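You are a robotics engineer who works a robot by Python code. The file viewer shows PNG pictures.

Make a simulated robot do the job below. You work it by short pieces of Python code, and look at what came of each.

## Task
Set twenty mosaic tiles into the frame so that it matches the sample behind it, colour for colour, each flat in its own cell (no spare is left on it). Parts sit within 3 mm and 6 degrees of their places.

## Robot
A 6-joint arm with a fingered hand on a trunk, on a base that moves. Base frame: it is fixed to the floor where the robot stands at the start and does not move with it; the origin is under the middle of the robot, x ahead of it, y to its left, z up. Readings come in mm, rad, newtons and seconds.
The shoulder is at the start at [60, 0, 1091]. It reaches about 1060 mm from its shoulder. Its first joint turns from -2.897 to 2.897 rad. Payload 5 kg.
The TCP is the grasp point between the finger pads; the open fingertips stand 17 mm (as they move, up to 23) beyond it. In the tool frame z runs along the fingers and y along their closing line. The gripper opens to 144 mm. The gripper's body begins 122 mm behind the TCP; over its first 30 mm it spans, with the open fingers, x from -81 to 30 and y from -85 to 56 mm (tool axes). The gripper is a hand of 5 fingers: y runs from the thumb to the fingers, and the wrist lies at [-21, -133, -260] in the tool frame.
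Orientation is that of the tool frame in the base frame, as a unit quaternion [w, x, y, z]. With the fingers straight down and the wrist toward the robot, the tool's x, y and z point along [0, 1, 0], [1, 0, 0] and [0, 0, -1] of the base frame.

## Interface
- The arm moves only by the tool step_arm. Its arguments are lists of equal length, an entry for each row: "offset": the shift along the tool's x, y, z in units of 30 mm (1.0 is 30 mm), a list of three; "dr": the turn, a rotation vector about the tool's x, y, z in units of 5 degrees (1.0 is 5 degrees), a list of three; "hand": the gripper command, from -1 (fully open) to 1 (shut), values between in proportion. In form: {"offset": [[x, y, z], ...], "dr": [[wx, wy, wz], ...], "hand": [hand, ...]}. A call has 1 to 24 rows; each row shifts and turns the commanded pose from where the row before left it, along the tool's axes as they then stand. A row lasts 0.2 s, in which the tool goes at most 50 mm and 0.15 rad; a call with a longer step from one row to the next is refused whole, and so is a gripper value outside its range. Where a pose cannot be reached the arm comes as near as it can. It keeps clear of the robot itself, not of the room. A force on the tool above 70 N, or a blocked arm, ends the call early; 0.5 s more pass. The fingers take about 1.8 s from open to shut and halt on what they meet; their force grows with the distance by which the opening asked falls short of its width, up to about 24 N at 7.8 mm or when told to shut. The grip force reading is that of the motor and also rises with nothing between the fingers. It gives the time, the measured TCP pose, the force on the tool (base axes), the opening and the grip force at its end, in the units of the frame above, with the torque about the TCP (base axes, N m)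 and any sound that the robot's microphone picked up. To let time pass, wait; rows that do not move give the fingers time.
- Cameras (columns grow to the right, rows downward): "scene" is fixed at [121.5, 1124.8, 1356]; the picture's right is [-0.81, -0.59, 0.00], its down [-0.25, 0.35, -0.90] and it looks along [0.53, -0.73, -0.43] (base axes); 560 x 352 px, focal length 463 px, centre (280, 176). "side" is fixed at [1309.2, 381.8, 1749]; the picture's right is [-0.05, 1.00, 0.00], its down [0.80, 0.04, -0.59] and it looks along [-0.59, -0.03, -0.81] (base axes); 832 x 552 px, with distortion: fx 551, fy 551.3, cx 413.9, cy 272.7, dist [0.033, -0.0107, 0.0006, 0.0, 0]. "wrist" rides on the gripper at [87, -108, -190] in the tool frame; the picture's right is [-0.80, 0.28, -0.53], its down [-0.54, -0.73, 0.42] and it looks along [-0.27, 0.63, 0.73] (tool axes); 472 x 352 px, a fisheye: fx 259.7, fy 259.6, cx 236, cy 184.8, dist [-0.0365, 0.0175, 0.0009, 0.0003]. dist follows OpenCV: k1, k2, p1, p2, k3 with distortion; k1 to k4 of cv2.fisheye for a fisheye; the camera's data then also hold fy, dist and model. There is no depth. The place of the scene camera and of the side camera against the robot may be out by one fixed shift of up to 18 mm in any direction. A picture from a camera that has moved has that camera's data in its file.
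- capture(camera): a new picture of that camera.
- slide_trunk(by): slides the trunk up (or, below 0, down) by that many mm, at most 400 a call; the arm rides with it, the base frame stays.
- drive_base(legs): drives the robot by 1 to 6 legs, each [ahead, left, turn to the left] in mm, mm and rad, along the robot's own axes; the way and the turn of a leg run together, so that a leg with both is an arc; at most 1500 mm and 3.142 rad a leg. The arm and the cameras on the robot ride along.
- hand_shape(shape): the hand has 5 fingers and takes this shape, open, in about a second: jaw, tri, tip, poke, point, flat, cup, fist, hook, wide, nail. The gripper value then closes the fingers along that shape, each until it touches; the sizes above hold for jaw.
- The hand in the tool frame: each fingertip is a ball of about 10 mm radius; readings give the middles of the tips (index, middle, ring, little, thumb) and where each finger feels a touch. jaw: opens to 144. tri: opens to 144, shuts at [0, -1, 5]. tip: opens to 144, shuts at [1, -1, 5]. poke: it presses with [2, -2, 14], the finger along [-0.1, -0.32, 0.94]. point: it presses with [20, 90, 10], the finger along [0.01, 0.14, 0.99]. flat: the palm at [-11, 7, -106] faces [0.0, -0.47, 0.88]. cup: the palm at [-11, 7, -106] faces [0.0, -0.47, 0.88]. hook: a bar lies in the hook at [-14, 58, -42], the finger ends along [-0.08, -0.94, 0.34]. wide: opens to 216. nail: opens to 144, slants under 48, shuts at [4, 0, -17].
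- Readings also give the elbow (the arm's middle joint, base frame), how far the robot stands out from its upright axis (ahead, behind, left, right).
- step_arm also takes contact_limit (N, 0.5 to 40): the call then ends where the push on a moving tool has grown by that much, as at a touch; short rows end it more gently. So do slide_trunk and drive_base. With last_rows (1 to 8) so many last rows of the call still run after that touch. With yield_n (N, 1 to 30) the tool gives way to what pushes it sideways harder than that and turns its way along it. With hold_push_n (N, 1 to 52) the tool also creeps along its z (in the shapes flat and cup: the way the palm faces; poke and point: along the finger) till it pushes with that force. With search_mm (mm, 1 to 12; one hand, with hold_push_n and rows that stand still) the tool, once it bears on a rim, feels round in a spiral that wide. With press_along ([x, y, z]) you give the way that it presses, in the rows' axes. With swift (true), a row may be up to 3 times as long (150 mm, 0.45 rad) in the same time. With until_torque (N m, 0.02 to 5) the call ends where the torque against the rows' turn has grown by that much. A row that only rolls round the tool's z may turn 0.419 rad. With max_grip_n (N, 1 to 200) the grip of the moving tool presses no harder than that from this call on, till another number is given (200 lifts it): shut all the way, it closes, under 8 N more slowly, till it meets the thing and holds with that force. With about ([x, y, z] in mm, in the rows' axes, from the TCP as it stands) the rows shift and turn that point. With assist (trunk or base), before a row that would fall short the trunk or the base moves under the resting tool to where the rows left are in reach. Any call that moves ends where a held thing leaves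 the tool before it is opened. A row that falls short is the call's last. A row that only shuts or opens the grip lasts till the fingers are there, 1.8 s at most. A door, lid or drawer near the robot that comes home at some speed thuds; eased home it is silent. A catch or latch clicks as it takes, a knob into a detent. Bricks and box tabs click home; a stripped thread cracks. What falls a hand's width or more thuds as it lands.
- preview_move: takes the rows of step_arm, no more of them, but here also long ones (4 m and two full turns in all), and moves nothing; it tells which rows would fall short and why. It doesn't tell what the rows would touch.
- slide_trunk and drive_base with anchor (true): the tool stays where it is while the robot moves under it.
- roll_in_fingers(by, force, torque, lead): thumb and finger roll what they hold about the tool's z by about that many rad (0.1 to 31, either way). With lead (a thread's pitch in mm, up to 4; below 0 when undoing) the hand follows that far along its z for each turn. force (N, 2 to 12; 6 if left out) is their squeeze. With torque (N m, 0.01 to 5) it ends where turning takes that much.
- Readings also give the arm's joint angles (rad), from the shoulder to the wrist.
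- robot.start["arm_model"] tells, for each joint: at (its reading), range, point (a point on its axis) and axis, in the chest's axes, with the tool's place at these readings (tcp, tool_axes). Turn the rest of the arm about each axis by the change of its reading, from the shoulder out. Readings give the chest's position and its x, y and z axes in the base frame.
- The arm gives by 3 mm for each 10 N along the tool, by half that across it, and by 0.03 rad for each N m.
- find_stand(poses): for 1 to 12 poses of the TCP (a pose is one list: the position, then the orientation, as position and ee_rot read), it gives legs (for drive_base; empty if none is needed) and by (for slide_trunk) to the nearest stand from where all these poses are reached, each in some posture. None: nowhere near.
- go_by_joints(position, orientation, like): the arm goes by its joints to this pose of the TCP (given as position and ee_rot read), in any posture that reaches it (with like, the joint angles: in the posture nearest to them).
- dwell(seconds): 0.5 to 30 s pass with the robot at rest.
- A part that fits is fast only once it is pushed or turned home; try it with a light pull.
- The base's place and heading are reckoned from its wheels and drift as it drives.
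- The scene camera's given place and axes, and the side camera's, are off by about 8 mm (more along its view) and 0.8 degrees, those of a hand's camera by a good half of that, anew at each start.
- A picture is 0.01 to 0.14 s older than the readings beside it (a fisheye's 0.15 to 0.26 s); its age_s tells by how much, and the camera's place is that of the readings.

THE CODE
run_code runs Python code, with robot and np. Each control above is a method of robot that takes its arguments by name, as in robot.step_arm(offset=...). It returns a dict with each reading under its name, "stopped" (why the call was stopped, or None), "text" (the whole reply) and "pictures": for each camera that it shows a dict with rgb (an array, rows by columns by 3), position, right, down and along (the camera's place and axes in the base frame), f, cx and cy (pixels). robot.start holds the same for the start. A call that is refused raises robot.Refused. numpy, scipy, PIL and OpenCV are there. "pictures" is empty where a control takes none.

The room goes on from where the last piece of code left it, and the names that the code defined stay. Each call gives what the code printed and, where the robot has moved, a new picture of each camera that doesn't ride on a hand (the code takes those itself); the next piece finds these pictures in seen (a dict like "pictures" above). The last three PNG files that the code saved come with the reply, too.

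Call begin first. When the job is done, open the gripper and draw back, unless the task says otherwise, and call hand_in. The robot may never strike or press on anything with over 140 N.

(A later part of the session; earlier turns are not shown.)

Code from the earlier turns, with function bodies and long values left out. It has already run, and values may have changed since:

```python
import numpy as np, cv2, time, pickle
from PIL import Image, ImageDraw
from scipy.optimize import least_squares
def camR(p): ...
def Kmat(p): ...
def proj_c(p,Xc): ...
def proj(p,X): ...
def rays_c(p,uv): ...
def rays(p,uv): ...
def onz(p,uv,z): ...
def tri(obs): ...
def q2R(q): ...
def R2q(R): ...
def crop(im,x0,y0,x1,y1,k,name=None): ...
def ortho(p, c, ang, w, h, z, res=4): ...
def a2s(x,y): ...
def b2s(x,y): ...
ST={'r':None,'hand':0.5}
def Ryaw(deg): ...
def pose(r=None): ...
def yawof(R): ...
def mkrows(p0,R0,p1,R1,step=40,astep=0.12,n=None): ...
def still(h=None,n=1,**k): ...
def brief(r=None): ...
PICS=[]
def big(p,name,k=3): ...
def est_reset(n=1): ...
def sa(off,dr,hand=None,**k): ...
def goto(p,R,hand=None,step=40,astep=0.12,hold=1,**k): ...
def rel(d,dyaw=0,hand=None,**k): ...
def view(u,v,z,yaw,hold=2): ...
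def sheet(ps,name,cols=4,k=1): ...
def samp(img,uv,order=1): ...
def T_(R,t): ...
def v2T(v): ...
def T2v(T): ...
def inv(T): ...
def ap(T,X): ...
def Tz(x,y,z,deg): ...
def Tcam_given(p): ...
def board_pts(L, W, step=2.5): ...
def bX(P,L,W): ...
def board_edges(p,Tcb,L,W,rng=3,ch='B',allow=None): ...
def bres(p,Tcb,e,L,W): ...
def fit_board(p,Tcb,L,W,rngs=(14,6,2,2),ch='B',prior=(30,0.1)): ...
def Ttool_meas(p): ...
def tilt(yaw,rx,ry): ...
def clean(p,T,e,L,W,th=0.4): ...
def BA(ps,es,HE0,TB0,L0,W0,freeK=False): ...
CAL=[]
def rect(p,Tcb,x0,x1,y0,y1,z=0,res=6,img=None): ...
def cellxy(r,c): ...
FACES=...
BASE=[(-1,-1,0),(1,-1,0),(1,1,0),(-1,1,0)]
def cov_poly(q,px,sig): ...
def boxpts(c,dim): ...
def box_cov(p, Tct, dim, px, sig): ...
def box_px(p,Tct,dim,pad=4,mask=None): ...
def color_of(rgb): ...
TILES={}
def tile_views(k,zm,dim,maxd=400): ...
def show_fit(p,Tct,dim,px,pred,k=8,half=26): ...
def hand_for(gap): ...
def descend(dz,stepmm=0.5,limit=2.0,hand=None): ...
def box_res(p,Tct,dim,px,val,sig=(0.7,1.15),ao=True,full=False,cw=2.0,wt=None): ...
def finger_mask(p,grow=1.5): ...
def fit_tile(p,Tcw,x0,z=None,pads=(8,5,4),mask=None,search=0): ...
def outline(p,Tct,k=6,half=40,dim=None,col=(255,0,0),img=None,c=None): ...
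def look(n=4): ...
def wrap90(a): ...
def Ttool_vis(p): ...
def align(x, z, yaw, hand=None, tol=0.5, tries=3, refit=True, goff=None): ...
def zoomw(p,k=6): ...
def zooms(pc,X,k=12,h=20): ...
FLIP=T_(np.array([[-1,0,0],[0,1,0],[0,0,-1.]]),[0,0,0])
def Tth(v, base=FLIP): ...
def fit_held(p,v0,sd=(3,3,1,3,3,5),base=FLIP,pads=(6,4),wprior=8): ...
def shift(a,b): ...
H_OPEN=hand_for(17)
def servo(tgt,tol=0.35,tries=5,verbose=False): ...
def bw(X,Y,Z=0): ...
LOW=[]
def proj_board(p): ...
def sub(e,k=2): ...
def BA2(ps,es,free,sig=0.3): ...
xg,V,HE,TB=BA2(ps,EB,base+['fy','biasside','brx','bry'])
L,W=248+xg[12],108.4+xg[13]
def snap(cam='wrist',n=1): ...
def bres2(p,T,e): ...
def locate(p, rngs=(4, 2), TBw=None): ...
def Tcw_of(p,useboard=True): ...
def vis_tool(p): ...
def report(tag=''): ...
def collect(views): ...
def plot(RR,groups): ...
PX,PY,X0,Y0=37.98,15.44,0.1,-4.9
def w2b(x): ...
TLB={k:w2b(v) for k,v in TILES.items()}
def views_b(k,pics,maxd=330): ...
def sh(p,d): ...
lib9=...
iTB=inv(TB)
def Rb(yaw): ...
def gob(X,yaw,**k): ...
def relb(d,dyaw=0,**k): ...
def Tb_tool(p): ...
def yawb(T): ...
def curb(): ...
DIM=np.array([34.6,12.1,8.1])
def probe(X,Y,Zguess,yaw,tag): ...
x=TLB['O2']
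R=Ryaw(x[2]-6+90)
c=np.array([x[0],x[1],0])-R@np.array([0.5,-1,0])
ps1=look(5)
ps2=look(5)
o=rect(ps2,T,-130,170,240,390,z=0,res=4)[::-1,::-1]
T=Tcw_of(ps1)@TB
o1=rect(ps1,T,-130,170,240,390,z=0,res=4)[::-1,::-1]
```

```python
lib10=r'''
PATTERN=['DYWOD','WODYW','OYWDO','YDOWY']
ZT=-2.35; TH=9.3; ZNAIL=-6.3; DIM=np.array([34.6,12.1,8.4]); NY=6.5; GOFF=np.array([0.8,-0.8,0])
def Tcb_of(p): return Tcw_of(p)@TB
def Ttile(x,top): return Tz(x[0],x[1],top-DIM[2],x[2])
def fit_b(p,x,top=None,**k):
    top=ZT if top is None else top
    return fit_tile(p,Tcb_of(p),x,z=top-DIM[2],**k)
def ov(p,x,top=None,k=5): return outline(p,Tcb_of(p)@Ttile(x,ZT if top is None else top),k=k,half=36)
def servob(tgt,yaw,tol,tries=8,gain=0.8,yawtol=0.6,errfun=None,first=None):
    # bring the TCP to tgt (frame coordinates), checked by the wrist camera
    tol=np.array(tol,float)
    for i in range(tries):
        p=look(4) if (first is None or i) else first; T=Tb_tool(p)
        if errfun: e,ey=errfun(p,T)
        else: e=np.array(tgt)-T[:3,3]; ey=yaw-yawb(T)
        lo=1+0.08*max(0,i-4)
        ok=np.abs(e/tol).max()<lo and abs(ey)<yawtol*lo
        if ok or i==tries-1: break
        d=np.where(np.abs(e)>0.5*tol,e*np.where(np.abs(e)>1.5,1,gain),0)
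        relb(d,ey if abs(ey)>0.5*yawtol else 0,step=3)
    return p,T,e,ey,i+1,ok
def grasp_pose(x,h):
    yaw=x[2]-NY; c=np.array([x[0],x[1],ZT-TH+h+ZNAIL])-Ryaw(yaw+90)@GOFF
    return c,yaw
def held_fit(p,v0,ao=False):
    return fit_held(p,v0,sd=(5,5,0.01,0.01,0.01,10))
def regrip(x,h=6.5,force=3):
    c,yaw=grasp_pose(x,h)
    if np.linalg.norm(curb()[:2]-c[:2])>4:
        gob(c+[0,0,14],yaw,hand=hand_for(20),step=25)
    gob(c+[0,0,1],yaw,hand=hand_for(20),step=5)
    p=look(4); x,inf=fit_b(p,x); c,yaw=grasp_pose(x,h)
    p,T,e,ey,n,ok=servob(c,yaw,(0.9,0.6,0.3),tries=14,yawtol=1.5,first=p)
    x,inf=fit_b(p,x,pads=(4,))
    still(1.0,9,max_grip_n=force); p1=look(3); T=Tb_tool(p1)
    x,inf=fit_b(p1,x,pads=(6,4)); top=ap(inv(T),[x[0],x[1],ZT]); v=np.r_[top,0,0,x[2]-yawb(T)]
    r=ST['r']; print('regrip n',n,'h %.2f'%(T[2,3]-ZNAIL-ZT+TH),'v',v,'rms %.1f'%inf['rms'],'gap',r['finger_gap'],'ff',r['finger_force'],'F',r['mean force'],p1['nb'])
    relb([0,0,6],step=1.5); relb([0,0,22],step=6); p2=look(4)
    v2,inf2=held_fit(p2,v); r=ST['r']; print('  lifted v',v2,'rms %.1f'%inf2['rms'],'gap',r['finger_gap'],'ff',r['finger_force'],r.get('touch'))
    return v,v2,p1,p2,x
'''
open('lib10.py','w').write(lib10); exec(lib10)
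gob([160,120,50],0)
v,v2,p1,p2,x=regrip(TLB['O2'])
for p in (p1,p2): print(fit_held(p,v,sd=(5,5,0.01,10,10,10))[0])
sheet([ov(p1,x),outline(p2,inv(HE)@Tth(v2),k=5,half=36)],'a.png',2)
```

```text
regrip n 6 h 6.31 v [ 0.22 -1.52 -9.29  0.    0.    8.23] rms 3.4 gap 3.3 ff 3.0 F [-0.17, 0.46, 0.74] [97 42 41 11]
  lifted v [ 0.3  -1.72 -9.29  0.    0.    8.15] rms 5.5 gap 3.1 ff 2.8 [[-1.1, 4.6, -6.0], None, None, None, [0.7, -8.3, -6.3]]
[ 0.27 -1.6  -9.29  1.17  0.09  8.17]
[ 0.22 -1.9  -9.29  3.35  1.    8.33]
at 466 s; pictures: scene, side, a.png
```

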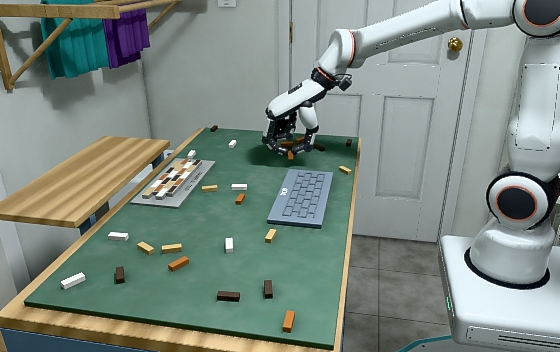

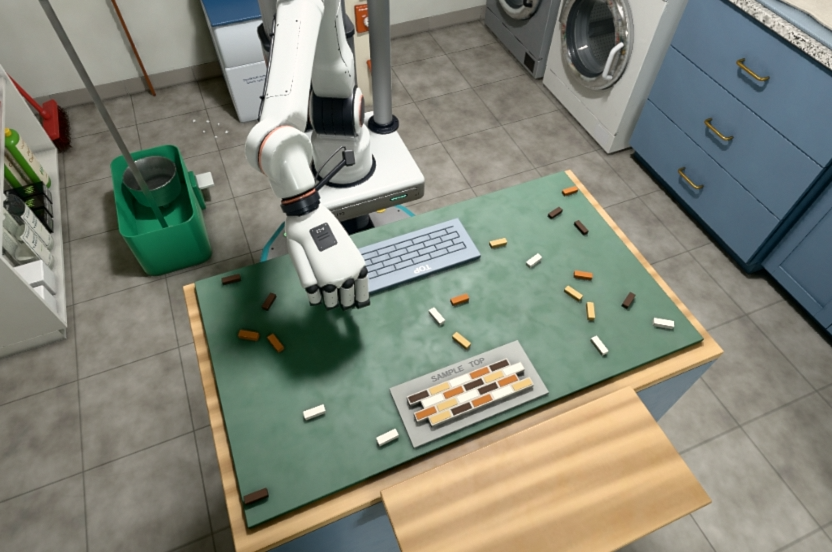

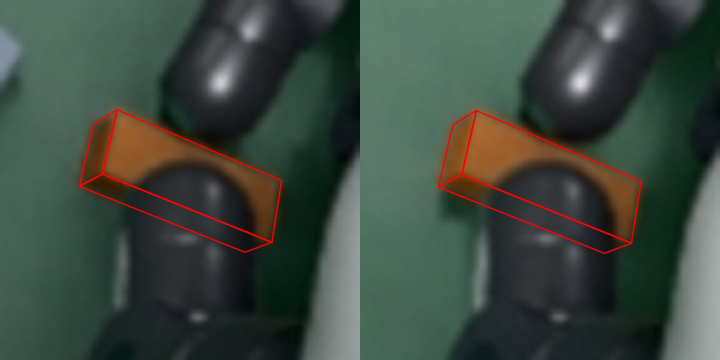

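```python
NY=8.2
lib11=r'''
def tile_now(T,v):
    X=ap(T,v[:3]); return np.array([X[0],X[1],X[2]-TH]),yawb(T)+v[5]
def tool_for(v,X,Y,zb,yaw=0):
    yw=yaw-v[5]; return np.array([X,Y,zb+TH])-Ryaw(yw+90)@v[:3],yw
def servo_tile(v,X,Y,zb,tol,tries=8,yawtol=0.6,yaw=0):
    def ef(p,T):
        t,a=tile_now(T,v); return np.array([X,Y,zb])-t,yaw-a
    return servob(None,None,tol,tries,yawtol=yawtol,errfun=ef)
def cell_overlay(p,img,r_,c,cc,k=5,half=36):
    x,y=cellxy(r_,c); T=Tcb_of(p)
    q=proj_c(p,ap(T,[[x+sx*PX/2,y+sy*PY/2,2.5] for sx,sy in ((-1,-1),(1,-1),(1,1),(-1,1))]))
    cv2.polylines(img,[np.round(((q-cc+half+0.5)*k-0.5)*16).astype(np.int32)],True,(0,255,255),1,cv2.LINE_AA,4); return img
def held_view(p,v,r_,c,k=5,half=36):
    cc=np.array([232,237]); img=outline(p,inv(HE)@Tth(v),k=k,half=half,c=cc)
    return cell_overlay(p,img,r_,c,cc,k,half)
'''
open('lib11.py','w').write(lib11); exec(lib11)
vv=0.5*(v+v2); X,Y=cellxy(0,3)
c,yw=tool_for(vv,X,Y,22); gob(c,yw,step=20)
c,yw=tool_for(vv,X,Y,7); gob(c,yw,step=5)
ims=[]
for zb,tol in ((6,(.5,.5,.8)),(3.5,(.35,.3,.5))):
    p,T,e,ey,n,ok=servo_tile(vv,X,Y,zb,tol,12); print(zb,e,'%.2f'%ey,n,ok,p['nb'],'%.2f'%p['rms'],ST['r']['mean force'],held_fit(p,vv)[0]); ims.append(held_view(p,vv,0,3))
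for i in range(7):
    t,a=tile_now(T,vv); relb([0.7*(X-t[0]),0.7*(Y-t[1]),-0.7]); p=look(5); T=Tb_tool(p); t,a=tile_now(T,vv); F=ST['r']['mean force']
    print(t-[X,Y,0],'%.2f'%a,F,ST['r']['finger_gap'],held_fit(p,vv)[0])
    if F[2]>0.8 or t[2]<0: break
ims.append(held_view(p,vv,0,3)); ims.append(np.array(Image.fromarray(zooms(snap('scene'),ap(TB,[X,Y,5]))).resize((360,360))))
sheet(ims,'a.png',4)
```

```text
6 [ 0.42 -0.13 -0.05] 0.09 2 True [57 97  6 41] 0.10 [0.38, 0.12, 0.01] [ 0.33 -2.82 -9.29  0.    0.    3.84]
3.5 [-0.19  0.31 -0.57] 0.12 9 True [56 88  5 41] 0.08 [0.02, 0.03, -0.2] [ 0.32 -2.76 -9.29  0.    0.    4.13]
[ 0.74 -0.4   3.17] -0.12 [0.05, -0.02, -0.29] 3.0 [ 0.33 -2.58 -9.29  0.    0.    4.86]
[ 0.54 -0.77  2.8 ] -0.07 [0.79, 0.4, 0.56] 3.0 [ 0.29 -2.39 -9.29  0.    0.    6.07]
[ 0.19 -0.24  1.41] -0.08 [0.95, 0.52, 0.32] 3.0 [ 0.43 -2.36 -9.29  0.   -0.    6.88]
[-0.1   0.06  1.1 ] -0.08 [-0.04, -0.03, 0.04] 3.0 [ 0.26 -2.36 -9.29  0.    0.    6.19]
[-0.36  0.46  0.56] -0.07 [0.04, -0.82, 0.44] 2.6 [-0.17 -2.47 -9.29  0.    0.    5.6 ]
[0.1  0.67 0.57] -0.06 [-1.23, 0.21, 0.9] 2.8 [ 0.01 -2.78 -9.29  0.    0.    4.79]
at 494 s; pictures: scene, side, a.png
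```

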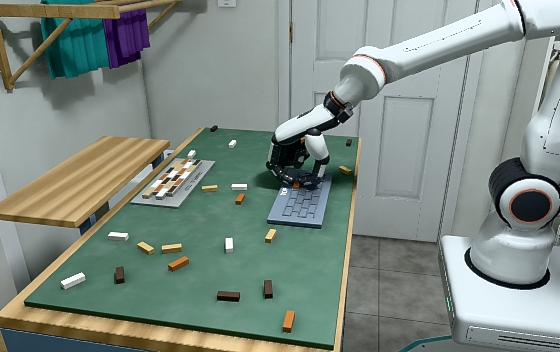

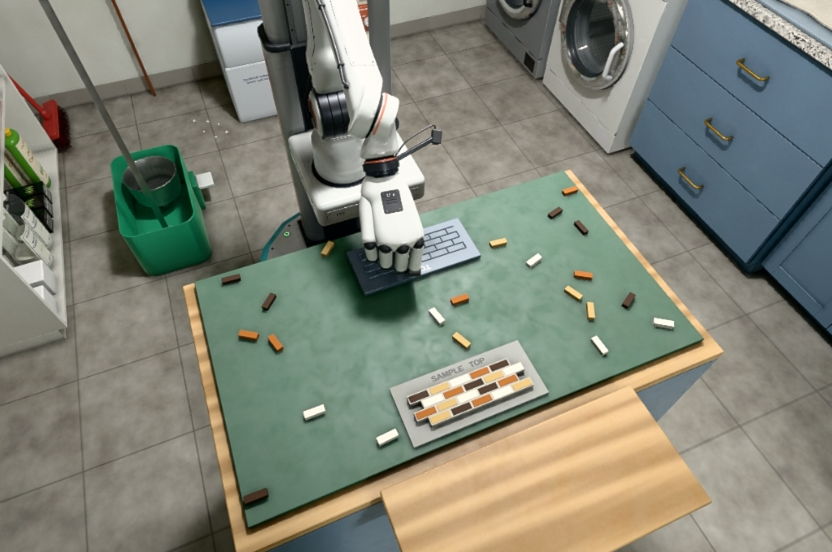

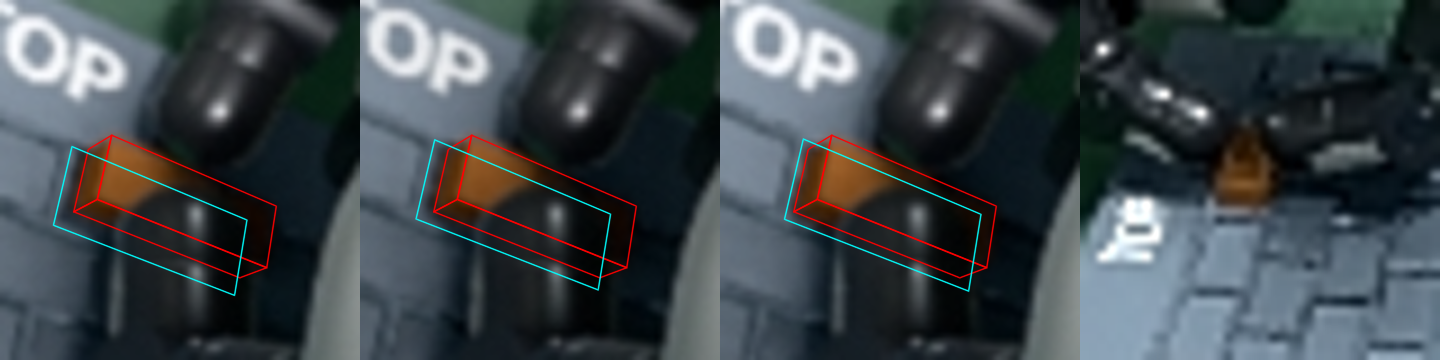

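```python
r=still(hand_for(13),6); p=look(2); print(r['finger_gap'],r['mean force'])
ims=[held_view(p,vv,0,3)]
relb([0,0,8],step=2); relb([0,0,20],step=8)
INSP=[]
for X_,Y_,yw in ((125,75,-8),(105,10,-8),(60,120,50)):
    gob([X_,Y_,25],yw); p=look(5); INSP.append(p)
    x,inf=fit_b(p,[X,Y,0],top=TH,pads=(3,2)); print(x-[X,Y,0],inf['rms'],p['nb'])
    cc=np.round(proj_c(p,ap(Tcb_of(p),[[X,Y,5]]))[0]).astype(int)
    ims.append(cv2.resize(p['rgb'][cc[1]-36:cc[1]+36,cc[0]-36:cc[0]+36],None,fx=5,fy=5,interpolation=cv2.INTER_CUBIC))
sheet(ims,'a.png',4)
sheet([rect(p,Tcb_of(p)@TB@inv(TB),X-30,X+30,Y-20,Y+20,z=TH,res=10) for p in INSP],'b.png',3)
```

```text
14.0 [-0.25, -0.14, 0.33]
[ 0.18  0.15 -0.25] 4.967333066590866 [83 20 25  0]
[ 0.1   0.6  -0.21] 3.9472399904028586 [86 80  2 16]
[-0.06  0.18 -0.29] 6.4459903348588785 [97 94 17 41]
at 508 s; pictures: scene, side, a.png, b.png
```

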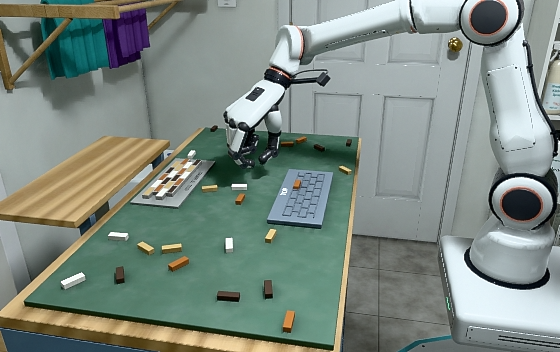

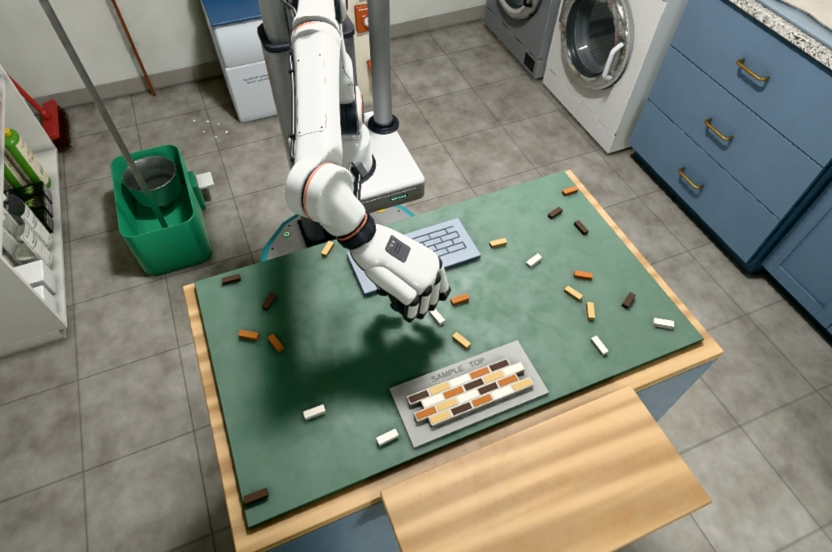

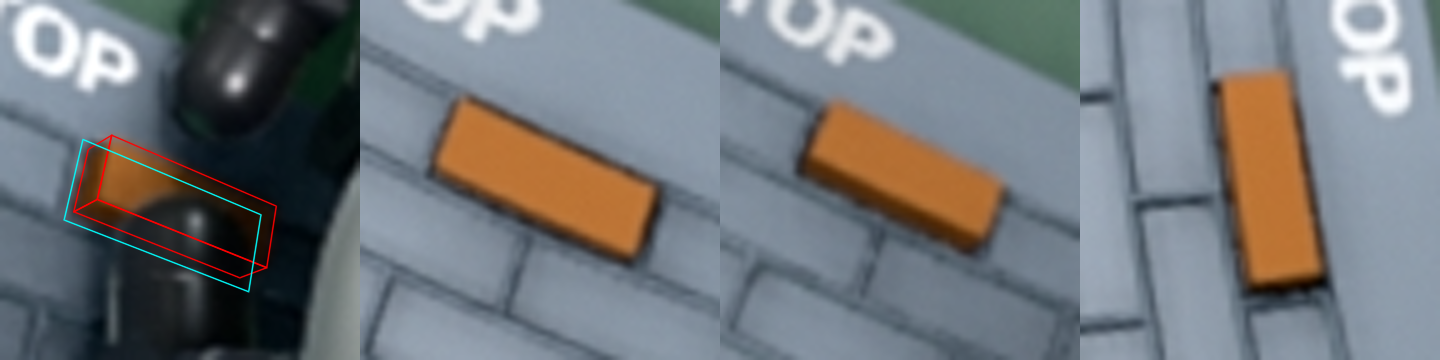

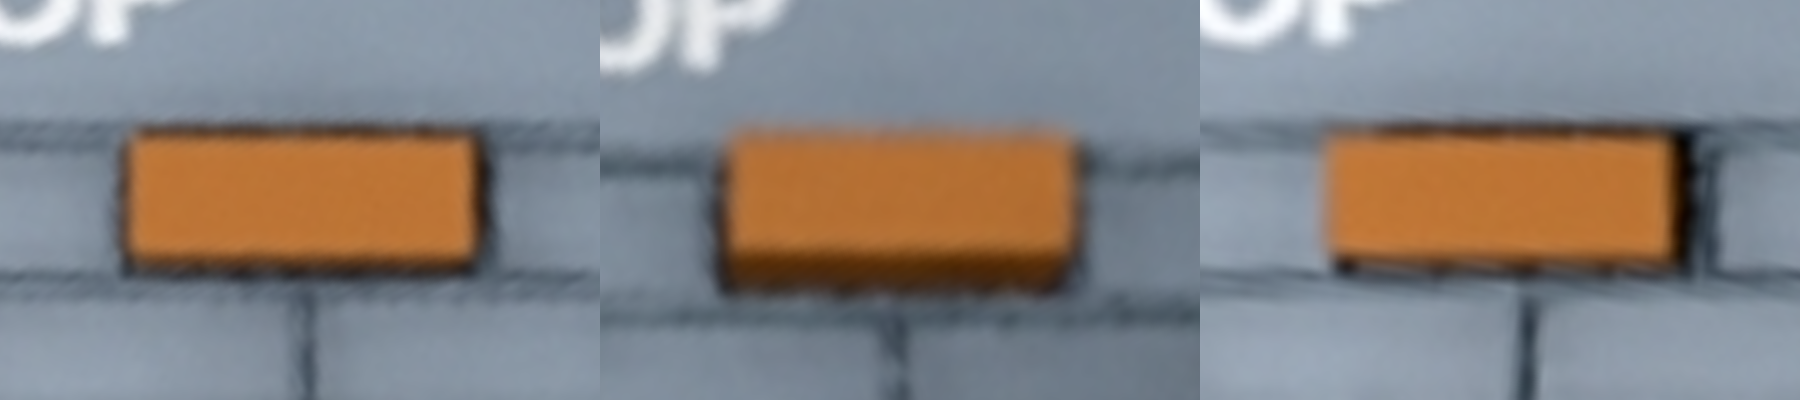

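```python
PLACED={(0,3):'O2'}; del TLB['O2']
TLB['O3']=np.array([-40.1,133.0,-1.0]); TLB['W2']=np.array([15.7,149.6,-77.1]); TLB['Y2']=np.array([-4.3,215.2,-66.3]); TLB['Y1']=np.array([-173.9,36.2,-5.1])
lib12=r'''
def rect_pts(x,l,w,step=3):
    a=np.radians(x[2]); R=np.array([[np.cos(a),-np.sin(a)],[np.sin(a),np.cos(a)]])
    U,V=np.meshgrid(np.linspace(-l/2,l/2,int(l/step)+2),np.linspace(-w/2,w/2,int(w/step)+2))
    return np.c_[U.ravel(),V.ravel()]@R.T+x[:2]
def clearance(k,yaw,long=False,x=None,skip=()):
    x=TLB[k] if x is None else x; R=Ryaw(yaw+90)[:2,:2]; ext=12 if long else 0; best=(999,'')
    obs={j:rect_pts(v,35,12.2) for j,v in TLB.items() if j!=k and j not in skip}
    obs['frame']=rect_pts(np.zeros(3),L,W); obs['sample']=rect_pts(np.array([26,327,0.]),245,108)
    for j,P in obs.items():
        q=(P-x[:2])@R
        dx=np.maximum(np.abs(q[:,0]-2)-14,0); dy=np.maximum(np.maximum(q[:,1]-(58+ext),-(72+ext)-q[:,1]),0)
        d=np.hypot(dx,dy).min()
        if d<best[0]: best=(round(float(d)),j)
    return best
def reach(X,yaw,via=None):
    p0,R0=ST['p'],ST['R']; off=[];dr=[]
    for Xi,yi in (via or [])+[(X,yaw)]:
        o,d=mkrows(p0,R0,ap(TB,Xi),Rb(yi),n=7); off+=o; dr+=d; p0,R0=ap(TB,Xi),Rb(yi)
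    t=robot.preview_move(offset=off,dr=dr,hand=[ST['hand']]*len(off))['text'].split('\n')[0]
    return t
'''
open('lib12.py','w').write(lib12); exec(lib12)
gob([160,50,45],-8)
for k,x in TLB.items():
    for long in (False,True):
        y0=wrap90(x[2]-NY+(90 if long else 0))
        for yw in (y0,y0+180,y0-180):
            if -115<yw<125:
                t=reach([x[0],x[1],-13],yw,[([x[0],x[1],45],yw)])
                print(k,'len' if long else 'wid','%.0f'%yw,clearance(k,yw,long),'OK' if t.startswith('every') else t[17:110])
```

```text
D0 wid -8 (43, 'D1') OK
D0 len 82 (41, 'D1')  row 7, 8, 9, 10, 11, 12, 13, 14 (row 7: joint 6 at its end (1 is at the shoulder); short by 
D0 len -98 (37, 'D1') OK
D1 wid 41 (9, 'D0') OK
D1 len -49 (0, 'O0') OK
D2 wid -11 (73, 'W0')  row 7, 8, 9, 10, 11, 12, 13, 14 (row 7: the arm is stretched; short by 34.0 mm and 0.0 rad; 
D2 len 79 (89, 'W0')  row 5, 6, 7, 8, 9, 10, 11, 12, 13, 14 (row 5: the arm is stretched; short by 36.0 mm and 0.1
D2 len -101 (93, 'W0')  row 6, 7, 8, 9, 10, 11, 12, 13, 14 (row 6: the arm is stretched; short by 20.0 mm and 0.087 
D3 wid 16 (0, 'D4') OK
D3 len -74 (3, 'O4') OK
D3 len 106 (3, 'O4') OK
D4 wid 83 (21, 'D3') OK
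D4 wid -97 (25, 'D3')  row 7, 8, 9 (row 7: joint 5 at its end (1 is at the shoulder); short by 18.0 mm and 0.052 ra
D4 len -7 (6, 'D3') OK
D5 wid 26 (0, 'W5') OK
D5 len -64 (16, 'Y4')  row 7, 8, 9, 10, 11, 12, 13, 14 (row 7: the arm is stretched; short by 49.0 mm and 0.087 rad
D5 len 116 (9, 'Y4')  row 6, 7, 8, 9, 10, 11, 12, 13, 14 (row 6: the arm is stretched; short by 7.0 mm and 0.017 r
O0 wid -42 (0, 'D1') OK
O0 len 48 (0, 'O1') OK
O1 wid -81 (12, 'O0') OK
O1 wid 99 (8, 'O0')  row 7, 8, 9, 10, 11, 12, 13, 14 (row 7: joint 6 at its end (1 is at the shoulder); short by 
O1 len 9 (0, 'D1') OK
O3 wid -9 (6, 'frame') OK
O3 len 81 (0, 'W2') OK
O3 len -99 (0, 'W2') OK
O4 wid -8 (27, 'D3') OK
O4 len 82 (26, 'D3') OK
O4 len -98 (22, 'D3')  row 7 (row 7: joint 5 at its end (1 is at the shoulder); short by 8.0 mm and 0.017 rad; anot
O5 wid -41 (0, 'Y3') OK
O5 len 49 (0, 'W3') OK
Y0 wid 38 (0, 'frame') OK
Y0 len -52 (25, 'frame') OK
Y1 wid -13 (24, 'W3') OK
Y1 len 77 (0, 'frame') OK
Y1 len -103 (0, 'frame') OK
Y2 wid -74 (27, 'sample') OK
Y2 wid 106 (27, 'sample') OK
Y2 len 16 (0, 'W2') OK
Y3 wid -74 (0, 'O5') OK
Y3 wid 106 (0, 'O5') OK
Y3 len 16 (0, 'Y4') OK
Y4 wid 54 (4, 'Y3') OK
Y4 len -36 (0, 'O5') OK
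W0 wid -8 (67, 'O1') OK
W0 len 82 (60, 'W1')  row 6, 7, 8, 9, 10, 11, 12, 13, 14 (row 6: the arm is stretched; short by 11.0 mm and 0.07 r
W0 len -98 (49, 'sample') OK
W1 wid -4 (12, 'sample') OK
W1 len 86 (0, 'sample')  row 6, 7, 8, 9, 10, 11, 12, 13, 14 (row 6: the arm is stretched; short by 35.0 mm and 0.209 
W1 len -94 (0, 'sample')  row 7, 8, 9, 10, 11, 12, 13, 14 (row 7: the arm is stretched; short by 27.0 mm and 0.14 rad;
W2 wid -85 (0, 'O3') OK
W2 wid 95 (0, 'O3') OK
W2 len 5 (0, 'Y2') OK
W3 wid 10 (2, 'Y1') OK
W3 len -80 (46, 'D4') OK
W3 len 100 (48, 'Y1') OK
W4 wid 85 (35, 'Y4')  row 7, 8, 9, 10, 11, 12, 13, 14 (row 7: the arm is stretched; short by 54.0 mm and 0.192 rad
W4 wid -95 (39, 'Y4')  row 6, 7, 8, 9, 10, 11, 12, 13, 14 (row 6: the arm is stretched; short by 28.0 mm and 0.087 
W4 len -5 (0, 'Y4') OK
W5 wid -42 (45, 'D5')  row 7, 8, 9, 10, 11, 12, 13, 14 (row 7: the arm is stretched; short by 75.0 mm and 0.07 rad;
W5 len 48 (0, 'D5')  row 7, 8, 9, 10, 11, 12, 13, 14 (row 7: the arm is stretched; short by 28.0 mm and 0.052 rad
at 511 s; pictures: scene, side
```

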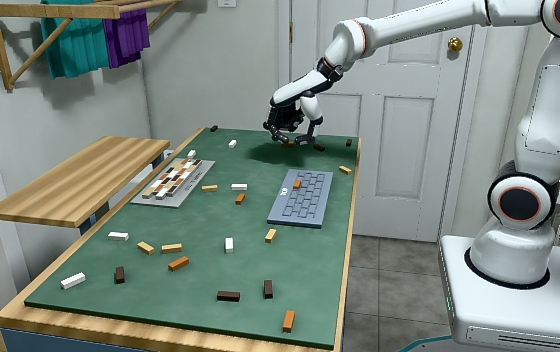

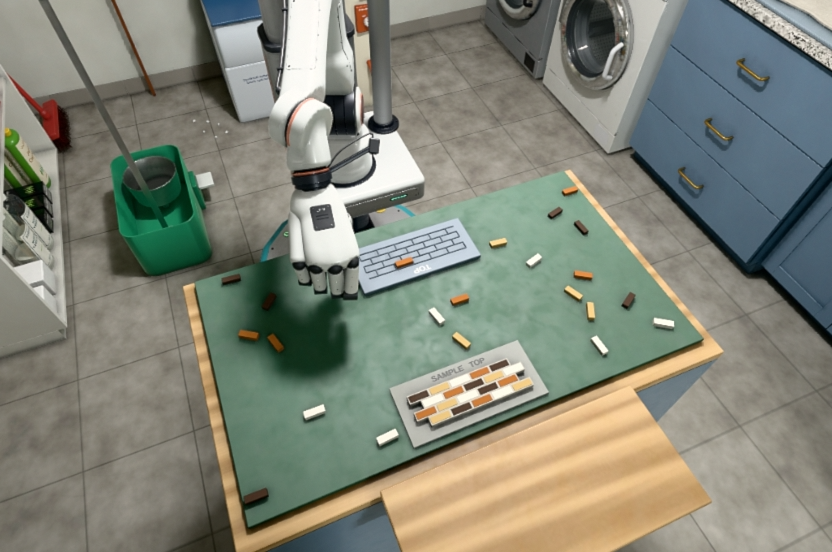

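```python
lib13=r'''
STAGE=np.array([160,50,0.]); ZSAFE=42
class Halt(Exception): pass
def chk(r):
    if r['stopped']: raise Halt(r['stopped'])
    if np.linalg.norm(ST['dev'])>5: raise Halt('dev %s'%ST['dev'])
    return r
def up(z=ZSAFE):
    c=curb()
    if c[2]<z-3: chk(relb([0,0,z-c[2]],step=12))
def travel(X,yaw,hand=None):
    up(); cy=yawb(TB[:3,:3].T@ST['R']); cy=(cy+180)%360-180
    if abs(yaw-cy)>150: chk(gob(0.5*(curb()+[X[0],X[1],ZSAFE]),0.5*(yaw+cy),hand=hand,step=30,hold=0))
    return chk(gob([X[0],X[1],ZSAFE],yaw,hand=hand,step=30))
def Tlong(): return FLIP@Tz(0,0,0,-90)
def pick(k,yaw=None,long=False,h=4.6,force=3.5):
    x=TLB[k].copy(); ny=NY if not long else 3.0
    def pose_for(x):
        y0=x[2]-ny+(90 if long else 0); ref=wrap90(y0) if yaw is None else yaw; yw=ref+wrap90(y0-ref)
        return np.array([x[0],x[1],ZT-TH+h+ZNAIL])-Ryaw(yw+90)@GOFF,yw
    c,yw=pose_for(x); R=Ryaw(yw+90); ho=hand_for(22 if not long else 39)
    c1=c-R@np.array([22 if not long else 30,10,0])+[0,0,24]
    travel(c1,yw,hand=ho); chk(gob(c1,yw,step=12)); p0=look(4)
    x,inf=fit_b(p0,x,search=6); col=color_of(inf['top']); ims=[ov(p0,x)]
    print(k,'seen',x,'moved',x-TLB[k],'rms %.1f'%inf['rms'],np.round(inf['top']),col,p0['nb'])
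    ST['ims']=ims
    if np.abs(x[:2]-TLB[k][:2]).max()>9 or abs(x[2]-TLB[k][2])>7 or inf['rms']>9: raise Halt('tile fit doubtful')
    TLB[k]=x.copy(); c,yw=pose_for(x)
    chk(gob(c+[0,0,16],yw,step=15,hold=0)); chk(gob(c+[0,0,0.5],yw,step=4))
    p,T,e,ey,n,ok=servob(c,yw,(1.2,1.0,0.6),tries=5,yawtol=2)
    if ST['r']['mean force'][2]>2: raise Halt('touching %s'%ST['r']['mean force'])
    ims.append(ov(p,x))
    still(1.0,10,max_grip_n=force); p1=look(3); T=Tb_tool(p1); r=ST['r']; g0=r['finger_gap']
    chk(relb([0,0,6],step=1.5)); chk(relb([0,0,20],step=6)); p2=look(4); r=ST['r']
    top=ap(inv(T),[x[0],x[1],ZT]); base=Tlong() if long else FLIP
    v,inf=fit_held(p2,[top[0],-1.2,top[2],0,0,ny],sd=(3,3,0.7,4,4,6),base=base)
    ims.append(outline(p2,inv(HE)@Tth(v,base),k=5,half=36))
    print('  picked h %.1f'%(T[2,3]-ZNAIL-ZT+TH),'gap',g0,r['finger_gap'],'ff',r['finger_force'],'v',v,'rms %.1f'%inf['rms'],[t for t in (r.get('touch') or []) if t])
    if r['finger_force']<1.5 or r['finger_gap']<(1.5 if not long else 20): raise Halt('no tile in hand')
    v[2]=top[2]
    return v
def setdown(k,v,x,long=False,yaw=None):
    y0=x[2]-v[5]+(90 if long else 0); ref=wrap90(y0) if yaw is None else yaw; yw=ref+wrap90(y0-ref)
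    c=np.array([x[0],x[1],ZT])-Ryaw(yw+90)@v[:3]
    travel(c,yw); chk(gob(c+[0,0,4],yw,step=8))
    p=look(3); T=Tb_tool(p)
    for i in range(8):
        dz=c[2]-T[2,3]
        if dz>-0.5 or ST['r']['mean force'][2]>0.9: break
        relb([0,0,max(dz,-1.2) if dz>-3 else dz+2],step=1); p=look(4); T=Tb_tool(p)
    F=ST['r']['mean force'][2]
    still(hand_for(20 if not long else 39),7); p=look(2); T=Tb_tool(p)
    X=ap(T,v[:3]); x1,inf=fit_b(p,[X[0],X[1],x[2]]); ST['ims'].append(ov(p,x1))
    print('  set down',x1,'dz %.1f F %.1f rms %.1f'%(T[2,3]-c[2],F,inf['rms']))
    if np.abs(x1[:2]-X[:2]).max()>4 or inf['rms']>9: raise Halt('set-down fit doubtful')
    TLB[k]=x1; return x1
def take(k,h=6.5):
    v,v2,p1,p2,x=regrip(TLB[k],h); ST['ims']+=[ov(p1,x),outline(p2,inv(HE)@Tth(v2),k=5,half=36)]
    r=ST['r']
    if r['finger_force']<1.5 or r['finger_gap']<1.5: raise Halt('no tile in hand')
    if np.abs(v2[:2]-v[:2]).max()>0.7 or abs(v2[5]-v[5])>1.5: raise Halt('tile shifted on lifting')
    ST['v']=0.5*(v+v2); ST['pheld']=p2
    return ST['v']
def show(name='a.png',cols=5): sheet(ST['ims'],name,cols)
'''
open('lib13.py','w').write(lib13); exec(lib13)
try:
    v=pick('O3'); setdown('O3',v,STAGE); vv=take('O3')
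except Halt as ex: print('HALT',ex)
show(cols=3)
```

```text
O3 seen [-39.83 131.86  -0.51] moved [ 0.27 -1.14  0.49] rms 3.0 [160.  95.  35.] O [79  0  5 22]
  picked h 4.9 gap 4.5 3.7 ff 3.5 v [ 1.93 -2.11 -9.36  4.34 -6.36  1.81] rms 4.0 [[-1.3, 4.1, -7.4], [-1.3, -8.5, -7.7]]
  set down [160.97  51.99   4.5 ] dz -0.0 F 0.8 rms 4.2
regrip n 4 h 6.24 v [ 0.28 -2.1  -9.36  0.    0.    6.82] rms 2.9 gap 4.3 ff 3.3 F [-0.07, -0.22, 0.31] [81 43 41  0]
  lifted v [ 0.35 -2.18 -9.36  0.    0.    7.07] rms 4.1 gap 4.3 ff 3.2 [[-2.4, 4.2, -6.6], None, None, None, [-3.0, -8.0, -7.7]]
at 555 s; pictures: scene, side, a.png
```

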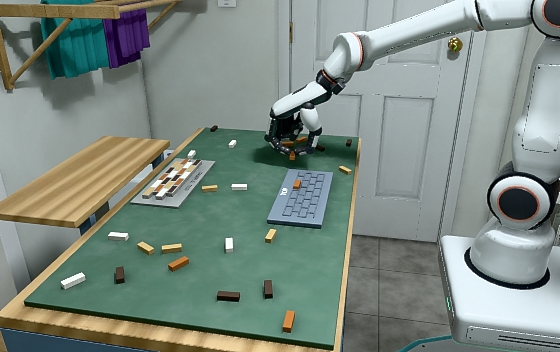

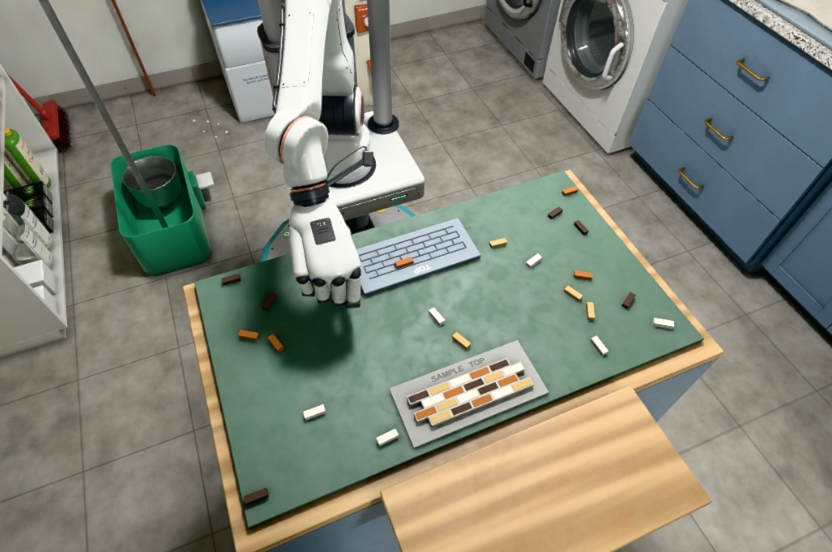

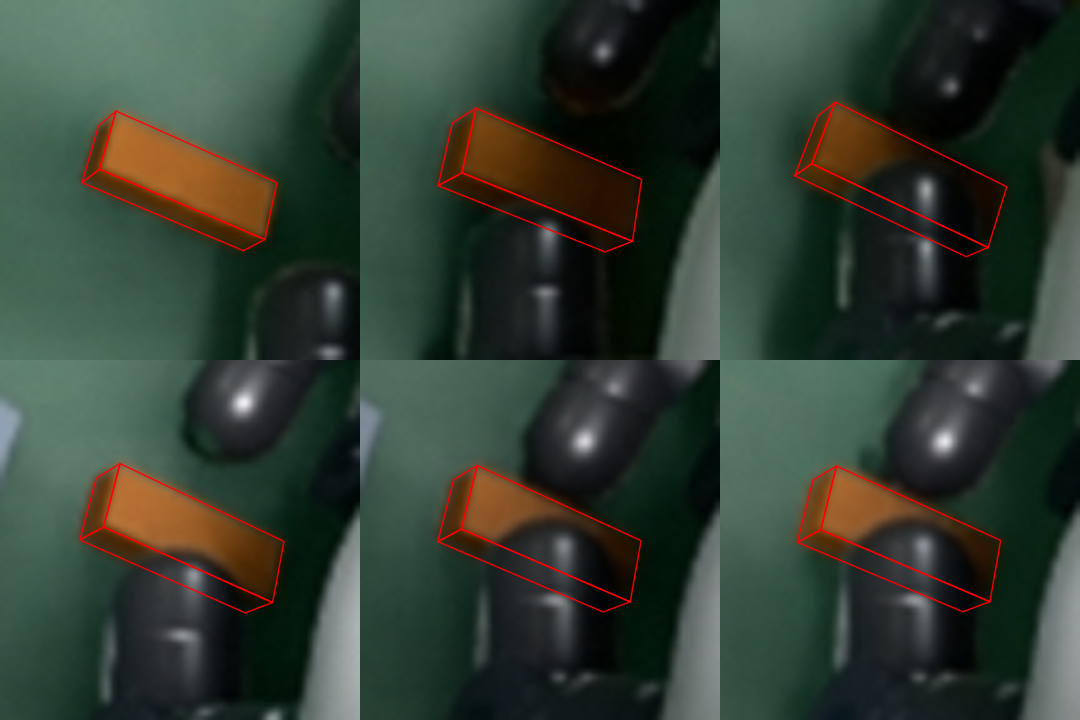

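```python
lib14=r'''
def inspect_cell(r_,c):
    X,Y=cellxy(r_,c); travel([X+95,Y+25,0],-8); chk(gob([X+95,Y+25,24],-8,step=15)); p=look(4)
    x,inf=fit_b(p,[X,Y,0],top=TH,pads=(3,2))
    print('  cell',(r_,c),'off',x-[X,Y,0],'rms %.1f'%inf['rms'],color_of(inf['top']),p['nb'])
    o=rect(p,Tcb_of(p),X-36,X+36,Y-36,Y+36,z=TH,res=5)
    cv2.rectangle(o,(int(5*(36-DIM[0]/2)),int(5*(36-DIM[1]/2))),(int(5*(36+DIM[0]/2)),int(5*(36+DIM[1]/2))),(255,0,0),1)
    ST['ims'].append(o); return x
def place(k,r_,c,mode='drop',zrel=None):
    assert PATTERN[r_][c]==k[0] and (r_,c) not in PLACED
    v=ST['v']; X,Y=cellxy(r_,c); eng=ZNAIL-v[2]      # how far the nails reach below the tile's top
    zrel=eng+0.35 if zrel is None else zrel
    t,yw=tool_for(v,X,Y,24); chk(gob(t,yw,step=20,hold=0))
    t,yw=tool_for(v,X,Y,13); chk(gob(t,yw,step=6))
    p,T,e,ey,n0,ok=servo_tile(v,X,Y,12.5,(0.8,0.8,1.2),5)
    if min(p['nb'][:2])<10 or max(p['nb'][2:])<15 or p['rms']>0.25: raise Halt('frame fit weak %s %.2f'%(p['nb'],p['rms']))
    chk(relb([e[0]*.5,e[1]*.5,e[2]+zrel+1.3-12.5],step=1.5))
    if mode=='drop':
        p,T,e,ey,n,ok=servo_tile(v,X,Y,zrel,(0.4,0.3,0.4),22,yawtol=0.5)
        if not ok: raise Halt('not lined up %s'%e)
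    else:
        p,T,e,ey,n,ok=servo_tile(v,X,Y,4.2,(0.45,0.4,0.7),12,yawtol=0.5)
        for i in range(7):
            t,a=tile_now(T,v); relb([0.6*(X-t[0]),0.6*(Y-t[1]),max(-1.3,0.5-t[2])],step=0.7); p=look(4); T=Tb_tool(p); t,a=tile_now(T,v)
            if t[2]<1.1 or ST['r']['mean force'][2]>1.3: break
    t,a=tile_now(T,v); r=ST['r']
    print('  release at',t-[X,Y,0],'yaw %.2f'%a,'tries',n0,n,'F',r['mean force'],'gap',r['finger_gap'],'ff',r['finger_force'],p['nb'],'%.2f'%p['rms'])
    ST['ims'].append(held_view(p,v,r_,c))
    if r['finger_force']<1.5 or r['finger_gap']<1.5: raise Halt('no tile in hand')
    still(hand_for(12),7); p=look(2); ST['ims'].append(held_view(p,v,r_,c)); F=ST['r']['mean force']
    if abs(F[2])>0.8: print('  F after opening',F)
    chk(relb([0,0,6],step=1.5,hold=0)); chk(relb([0,0,22],step=8,hold=0))
    PLACED[(r_,c)]=k; del TLB[k]
    return inspect_cell(r_,c)
'''
open('lib14.py','w').write(lib14); exec(lib14)
lib13=lib13.replace("    v[2]=top[2]\n    return v","    v=np.array([top[0],-1.5,top[2],0,0,ny-1.0])\n    return v"); open('lib13.py','w').write(lib13); exec(lib13)
ST['ims']=[]
try: place('O3',2,0,'drop')
except Halt as ex: print('HALT',ex)
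show(cols=3)
```

```text
release at [-0.11 -0.03  3.78] yaw -0.08 tries 2 2 F [0.06, 0.18, 0.03] gap 4.3 ff 2.8 [16 10  0 41] 0.08
  cell (2, 0) off [-0.09  0.16  0.38] rms 4.9 O [50 97  0 41]
at 575 s; pictures: scene, side, a.png
```

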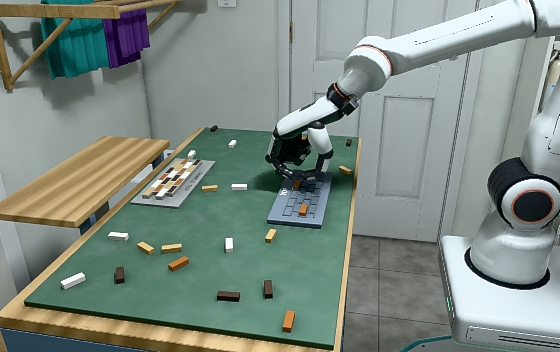

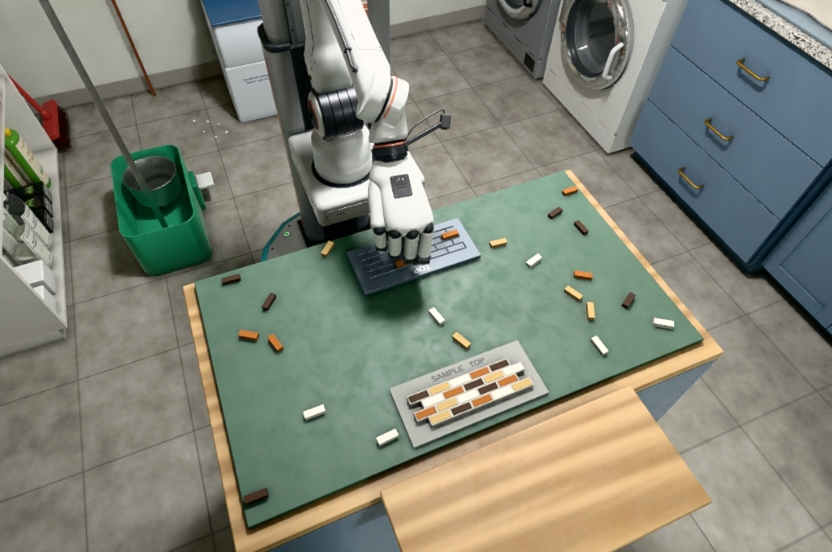

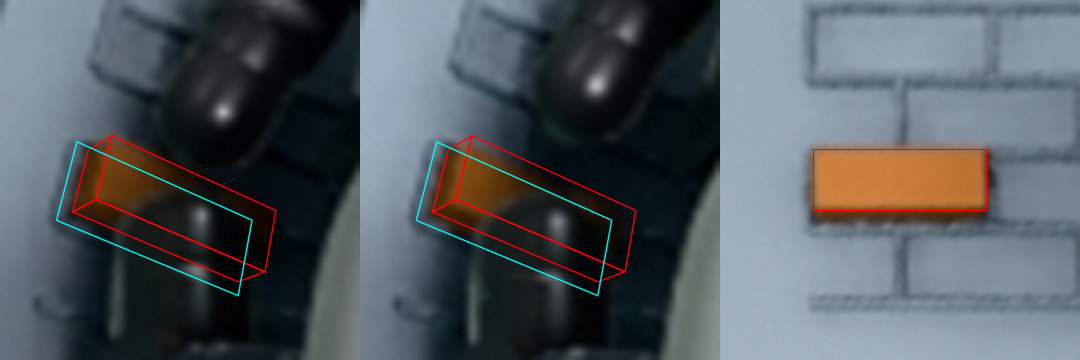

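```python
def cycle(k,r_,c,mode,yaw=None,h=4.6,name='a.png',hg=6.7):
    try:
        v=pick(k,yaw,h=h); setdown(k,v,STAGE); take(k,hg); place(k,r_,c,mode); ok=True
    except Halt as ex: print('HALT',k,ex); ok=False
    show(name); return ok
t=time.time(); cycle('W2',0,2,'set',yaw=95); print(time.time()-t)
```

```text
W2 seen [ 15.89 149.48 -76.85] moved [ 0.19 -0.12  0.25] rms 4.5 [256. 253. 244.] W [97 75 15 34]
  picked h 4.9 gap 4.1 3.5 ff 3.5 v [  1.2   -1.43 -10.48   1.3   -8.08   0.55] rms 6.8 [[0.3, 4.0, -7.4], [-0.5, -8.3, -5.9]]
  set down [160.16  50.83  -1.71] dz 0.1 F 1.1 rms 7.8
regrip n 2 h 6.52 v [ 0.69 -1.2  -9.07  0.    0.    4.09] rms 4.5 gap 3.9 ff 2.8 F [0.06, 0.09, 0.04] [71 35 39  0]
  lifted v [ 0.89 -0.87 -9.07  0.    0.    5.7 ] rms 5.3 gap 3.9 ff 3.3 [[-0.9, 4.2, -6.9], None, None, None, [-1.1, -7.0, -5.5]]
HALT W2 tile shifted on lifting
74.36743950843811
at 621 s; pictures: scene, side, a.png
```

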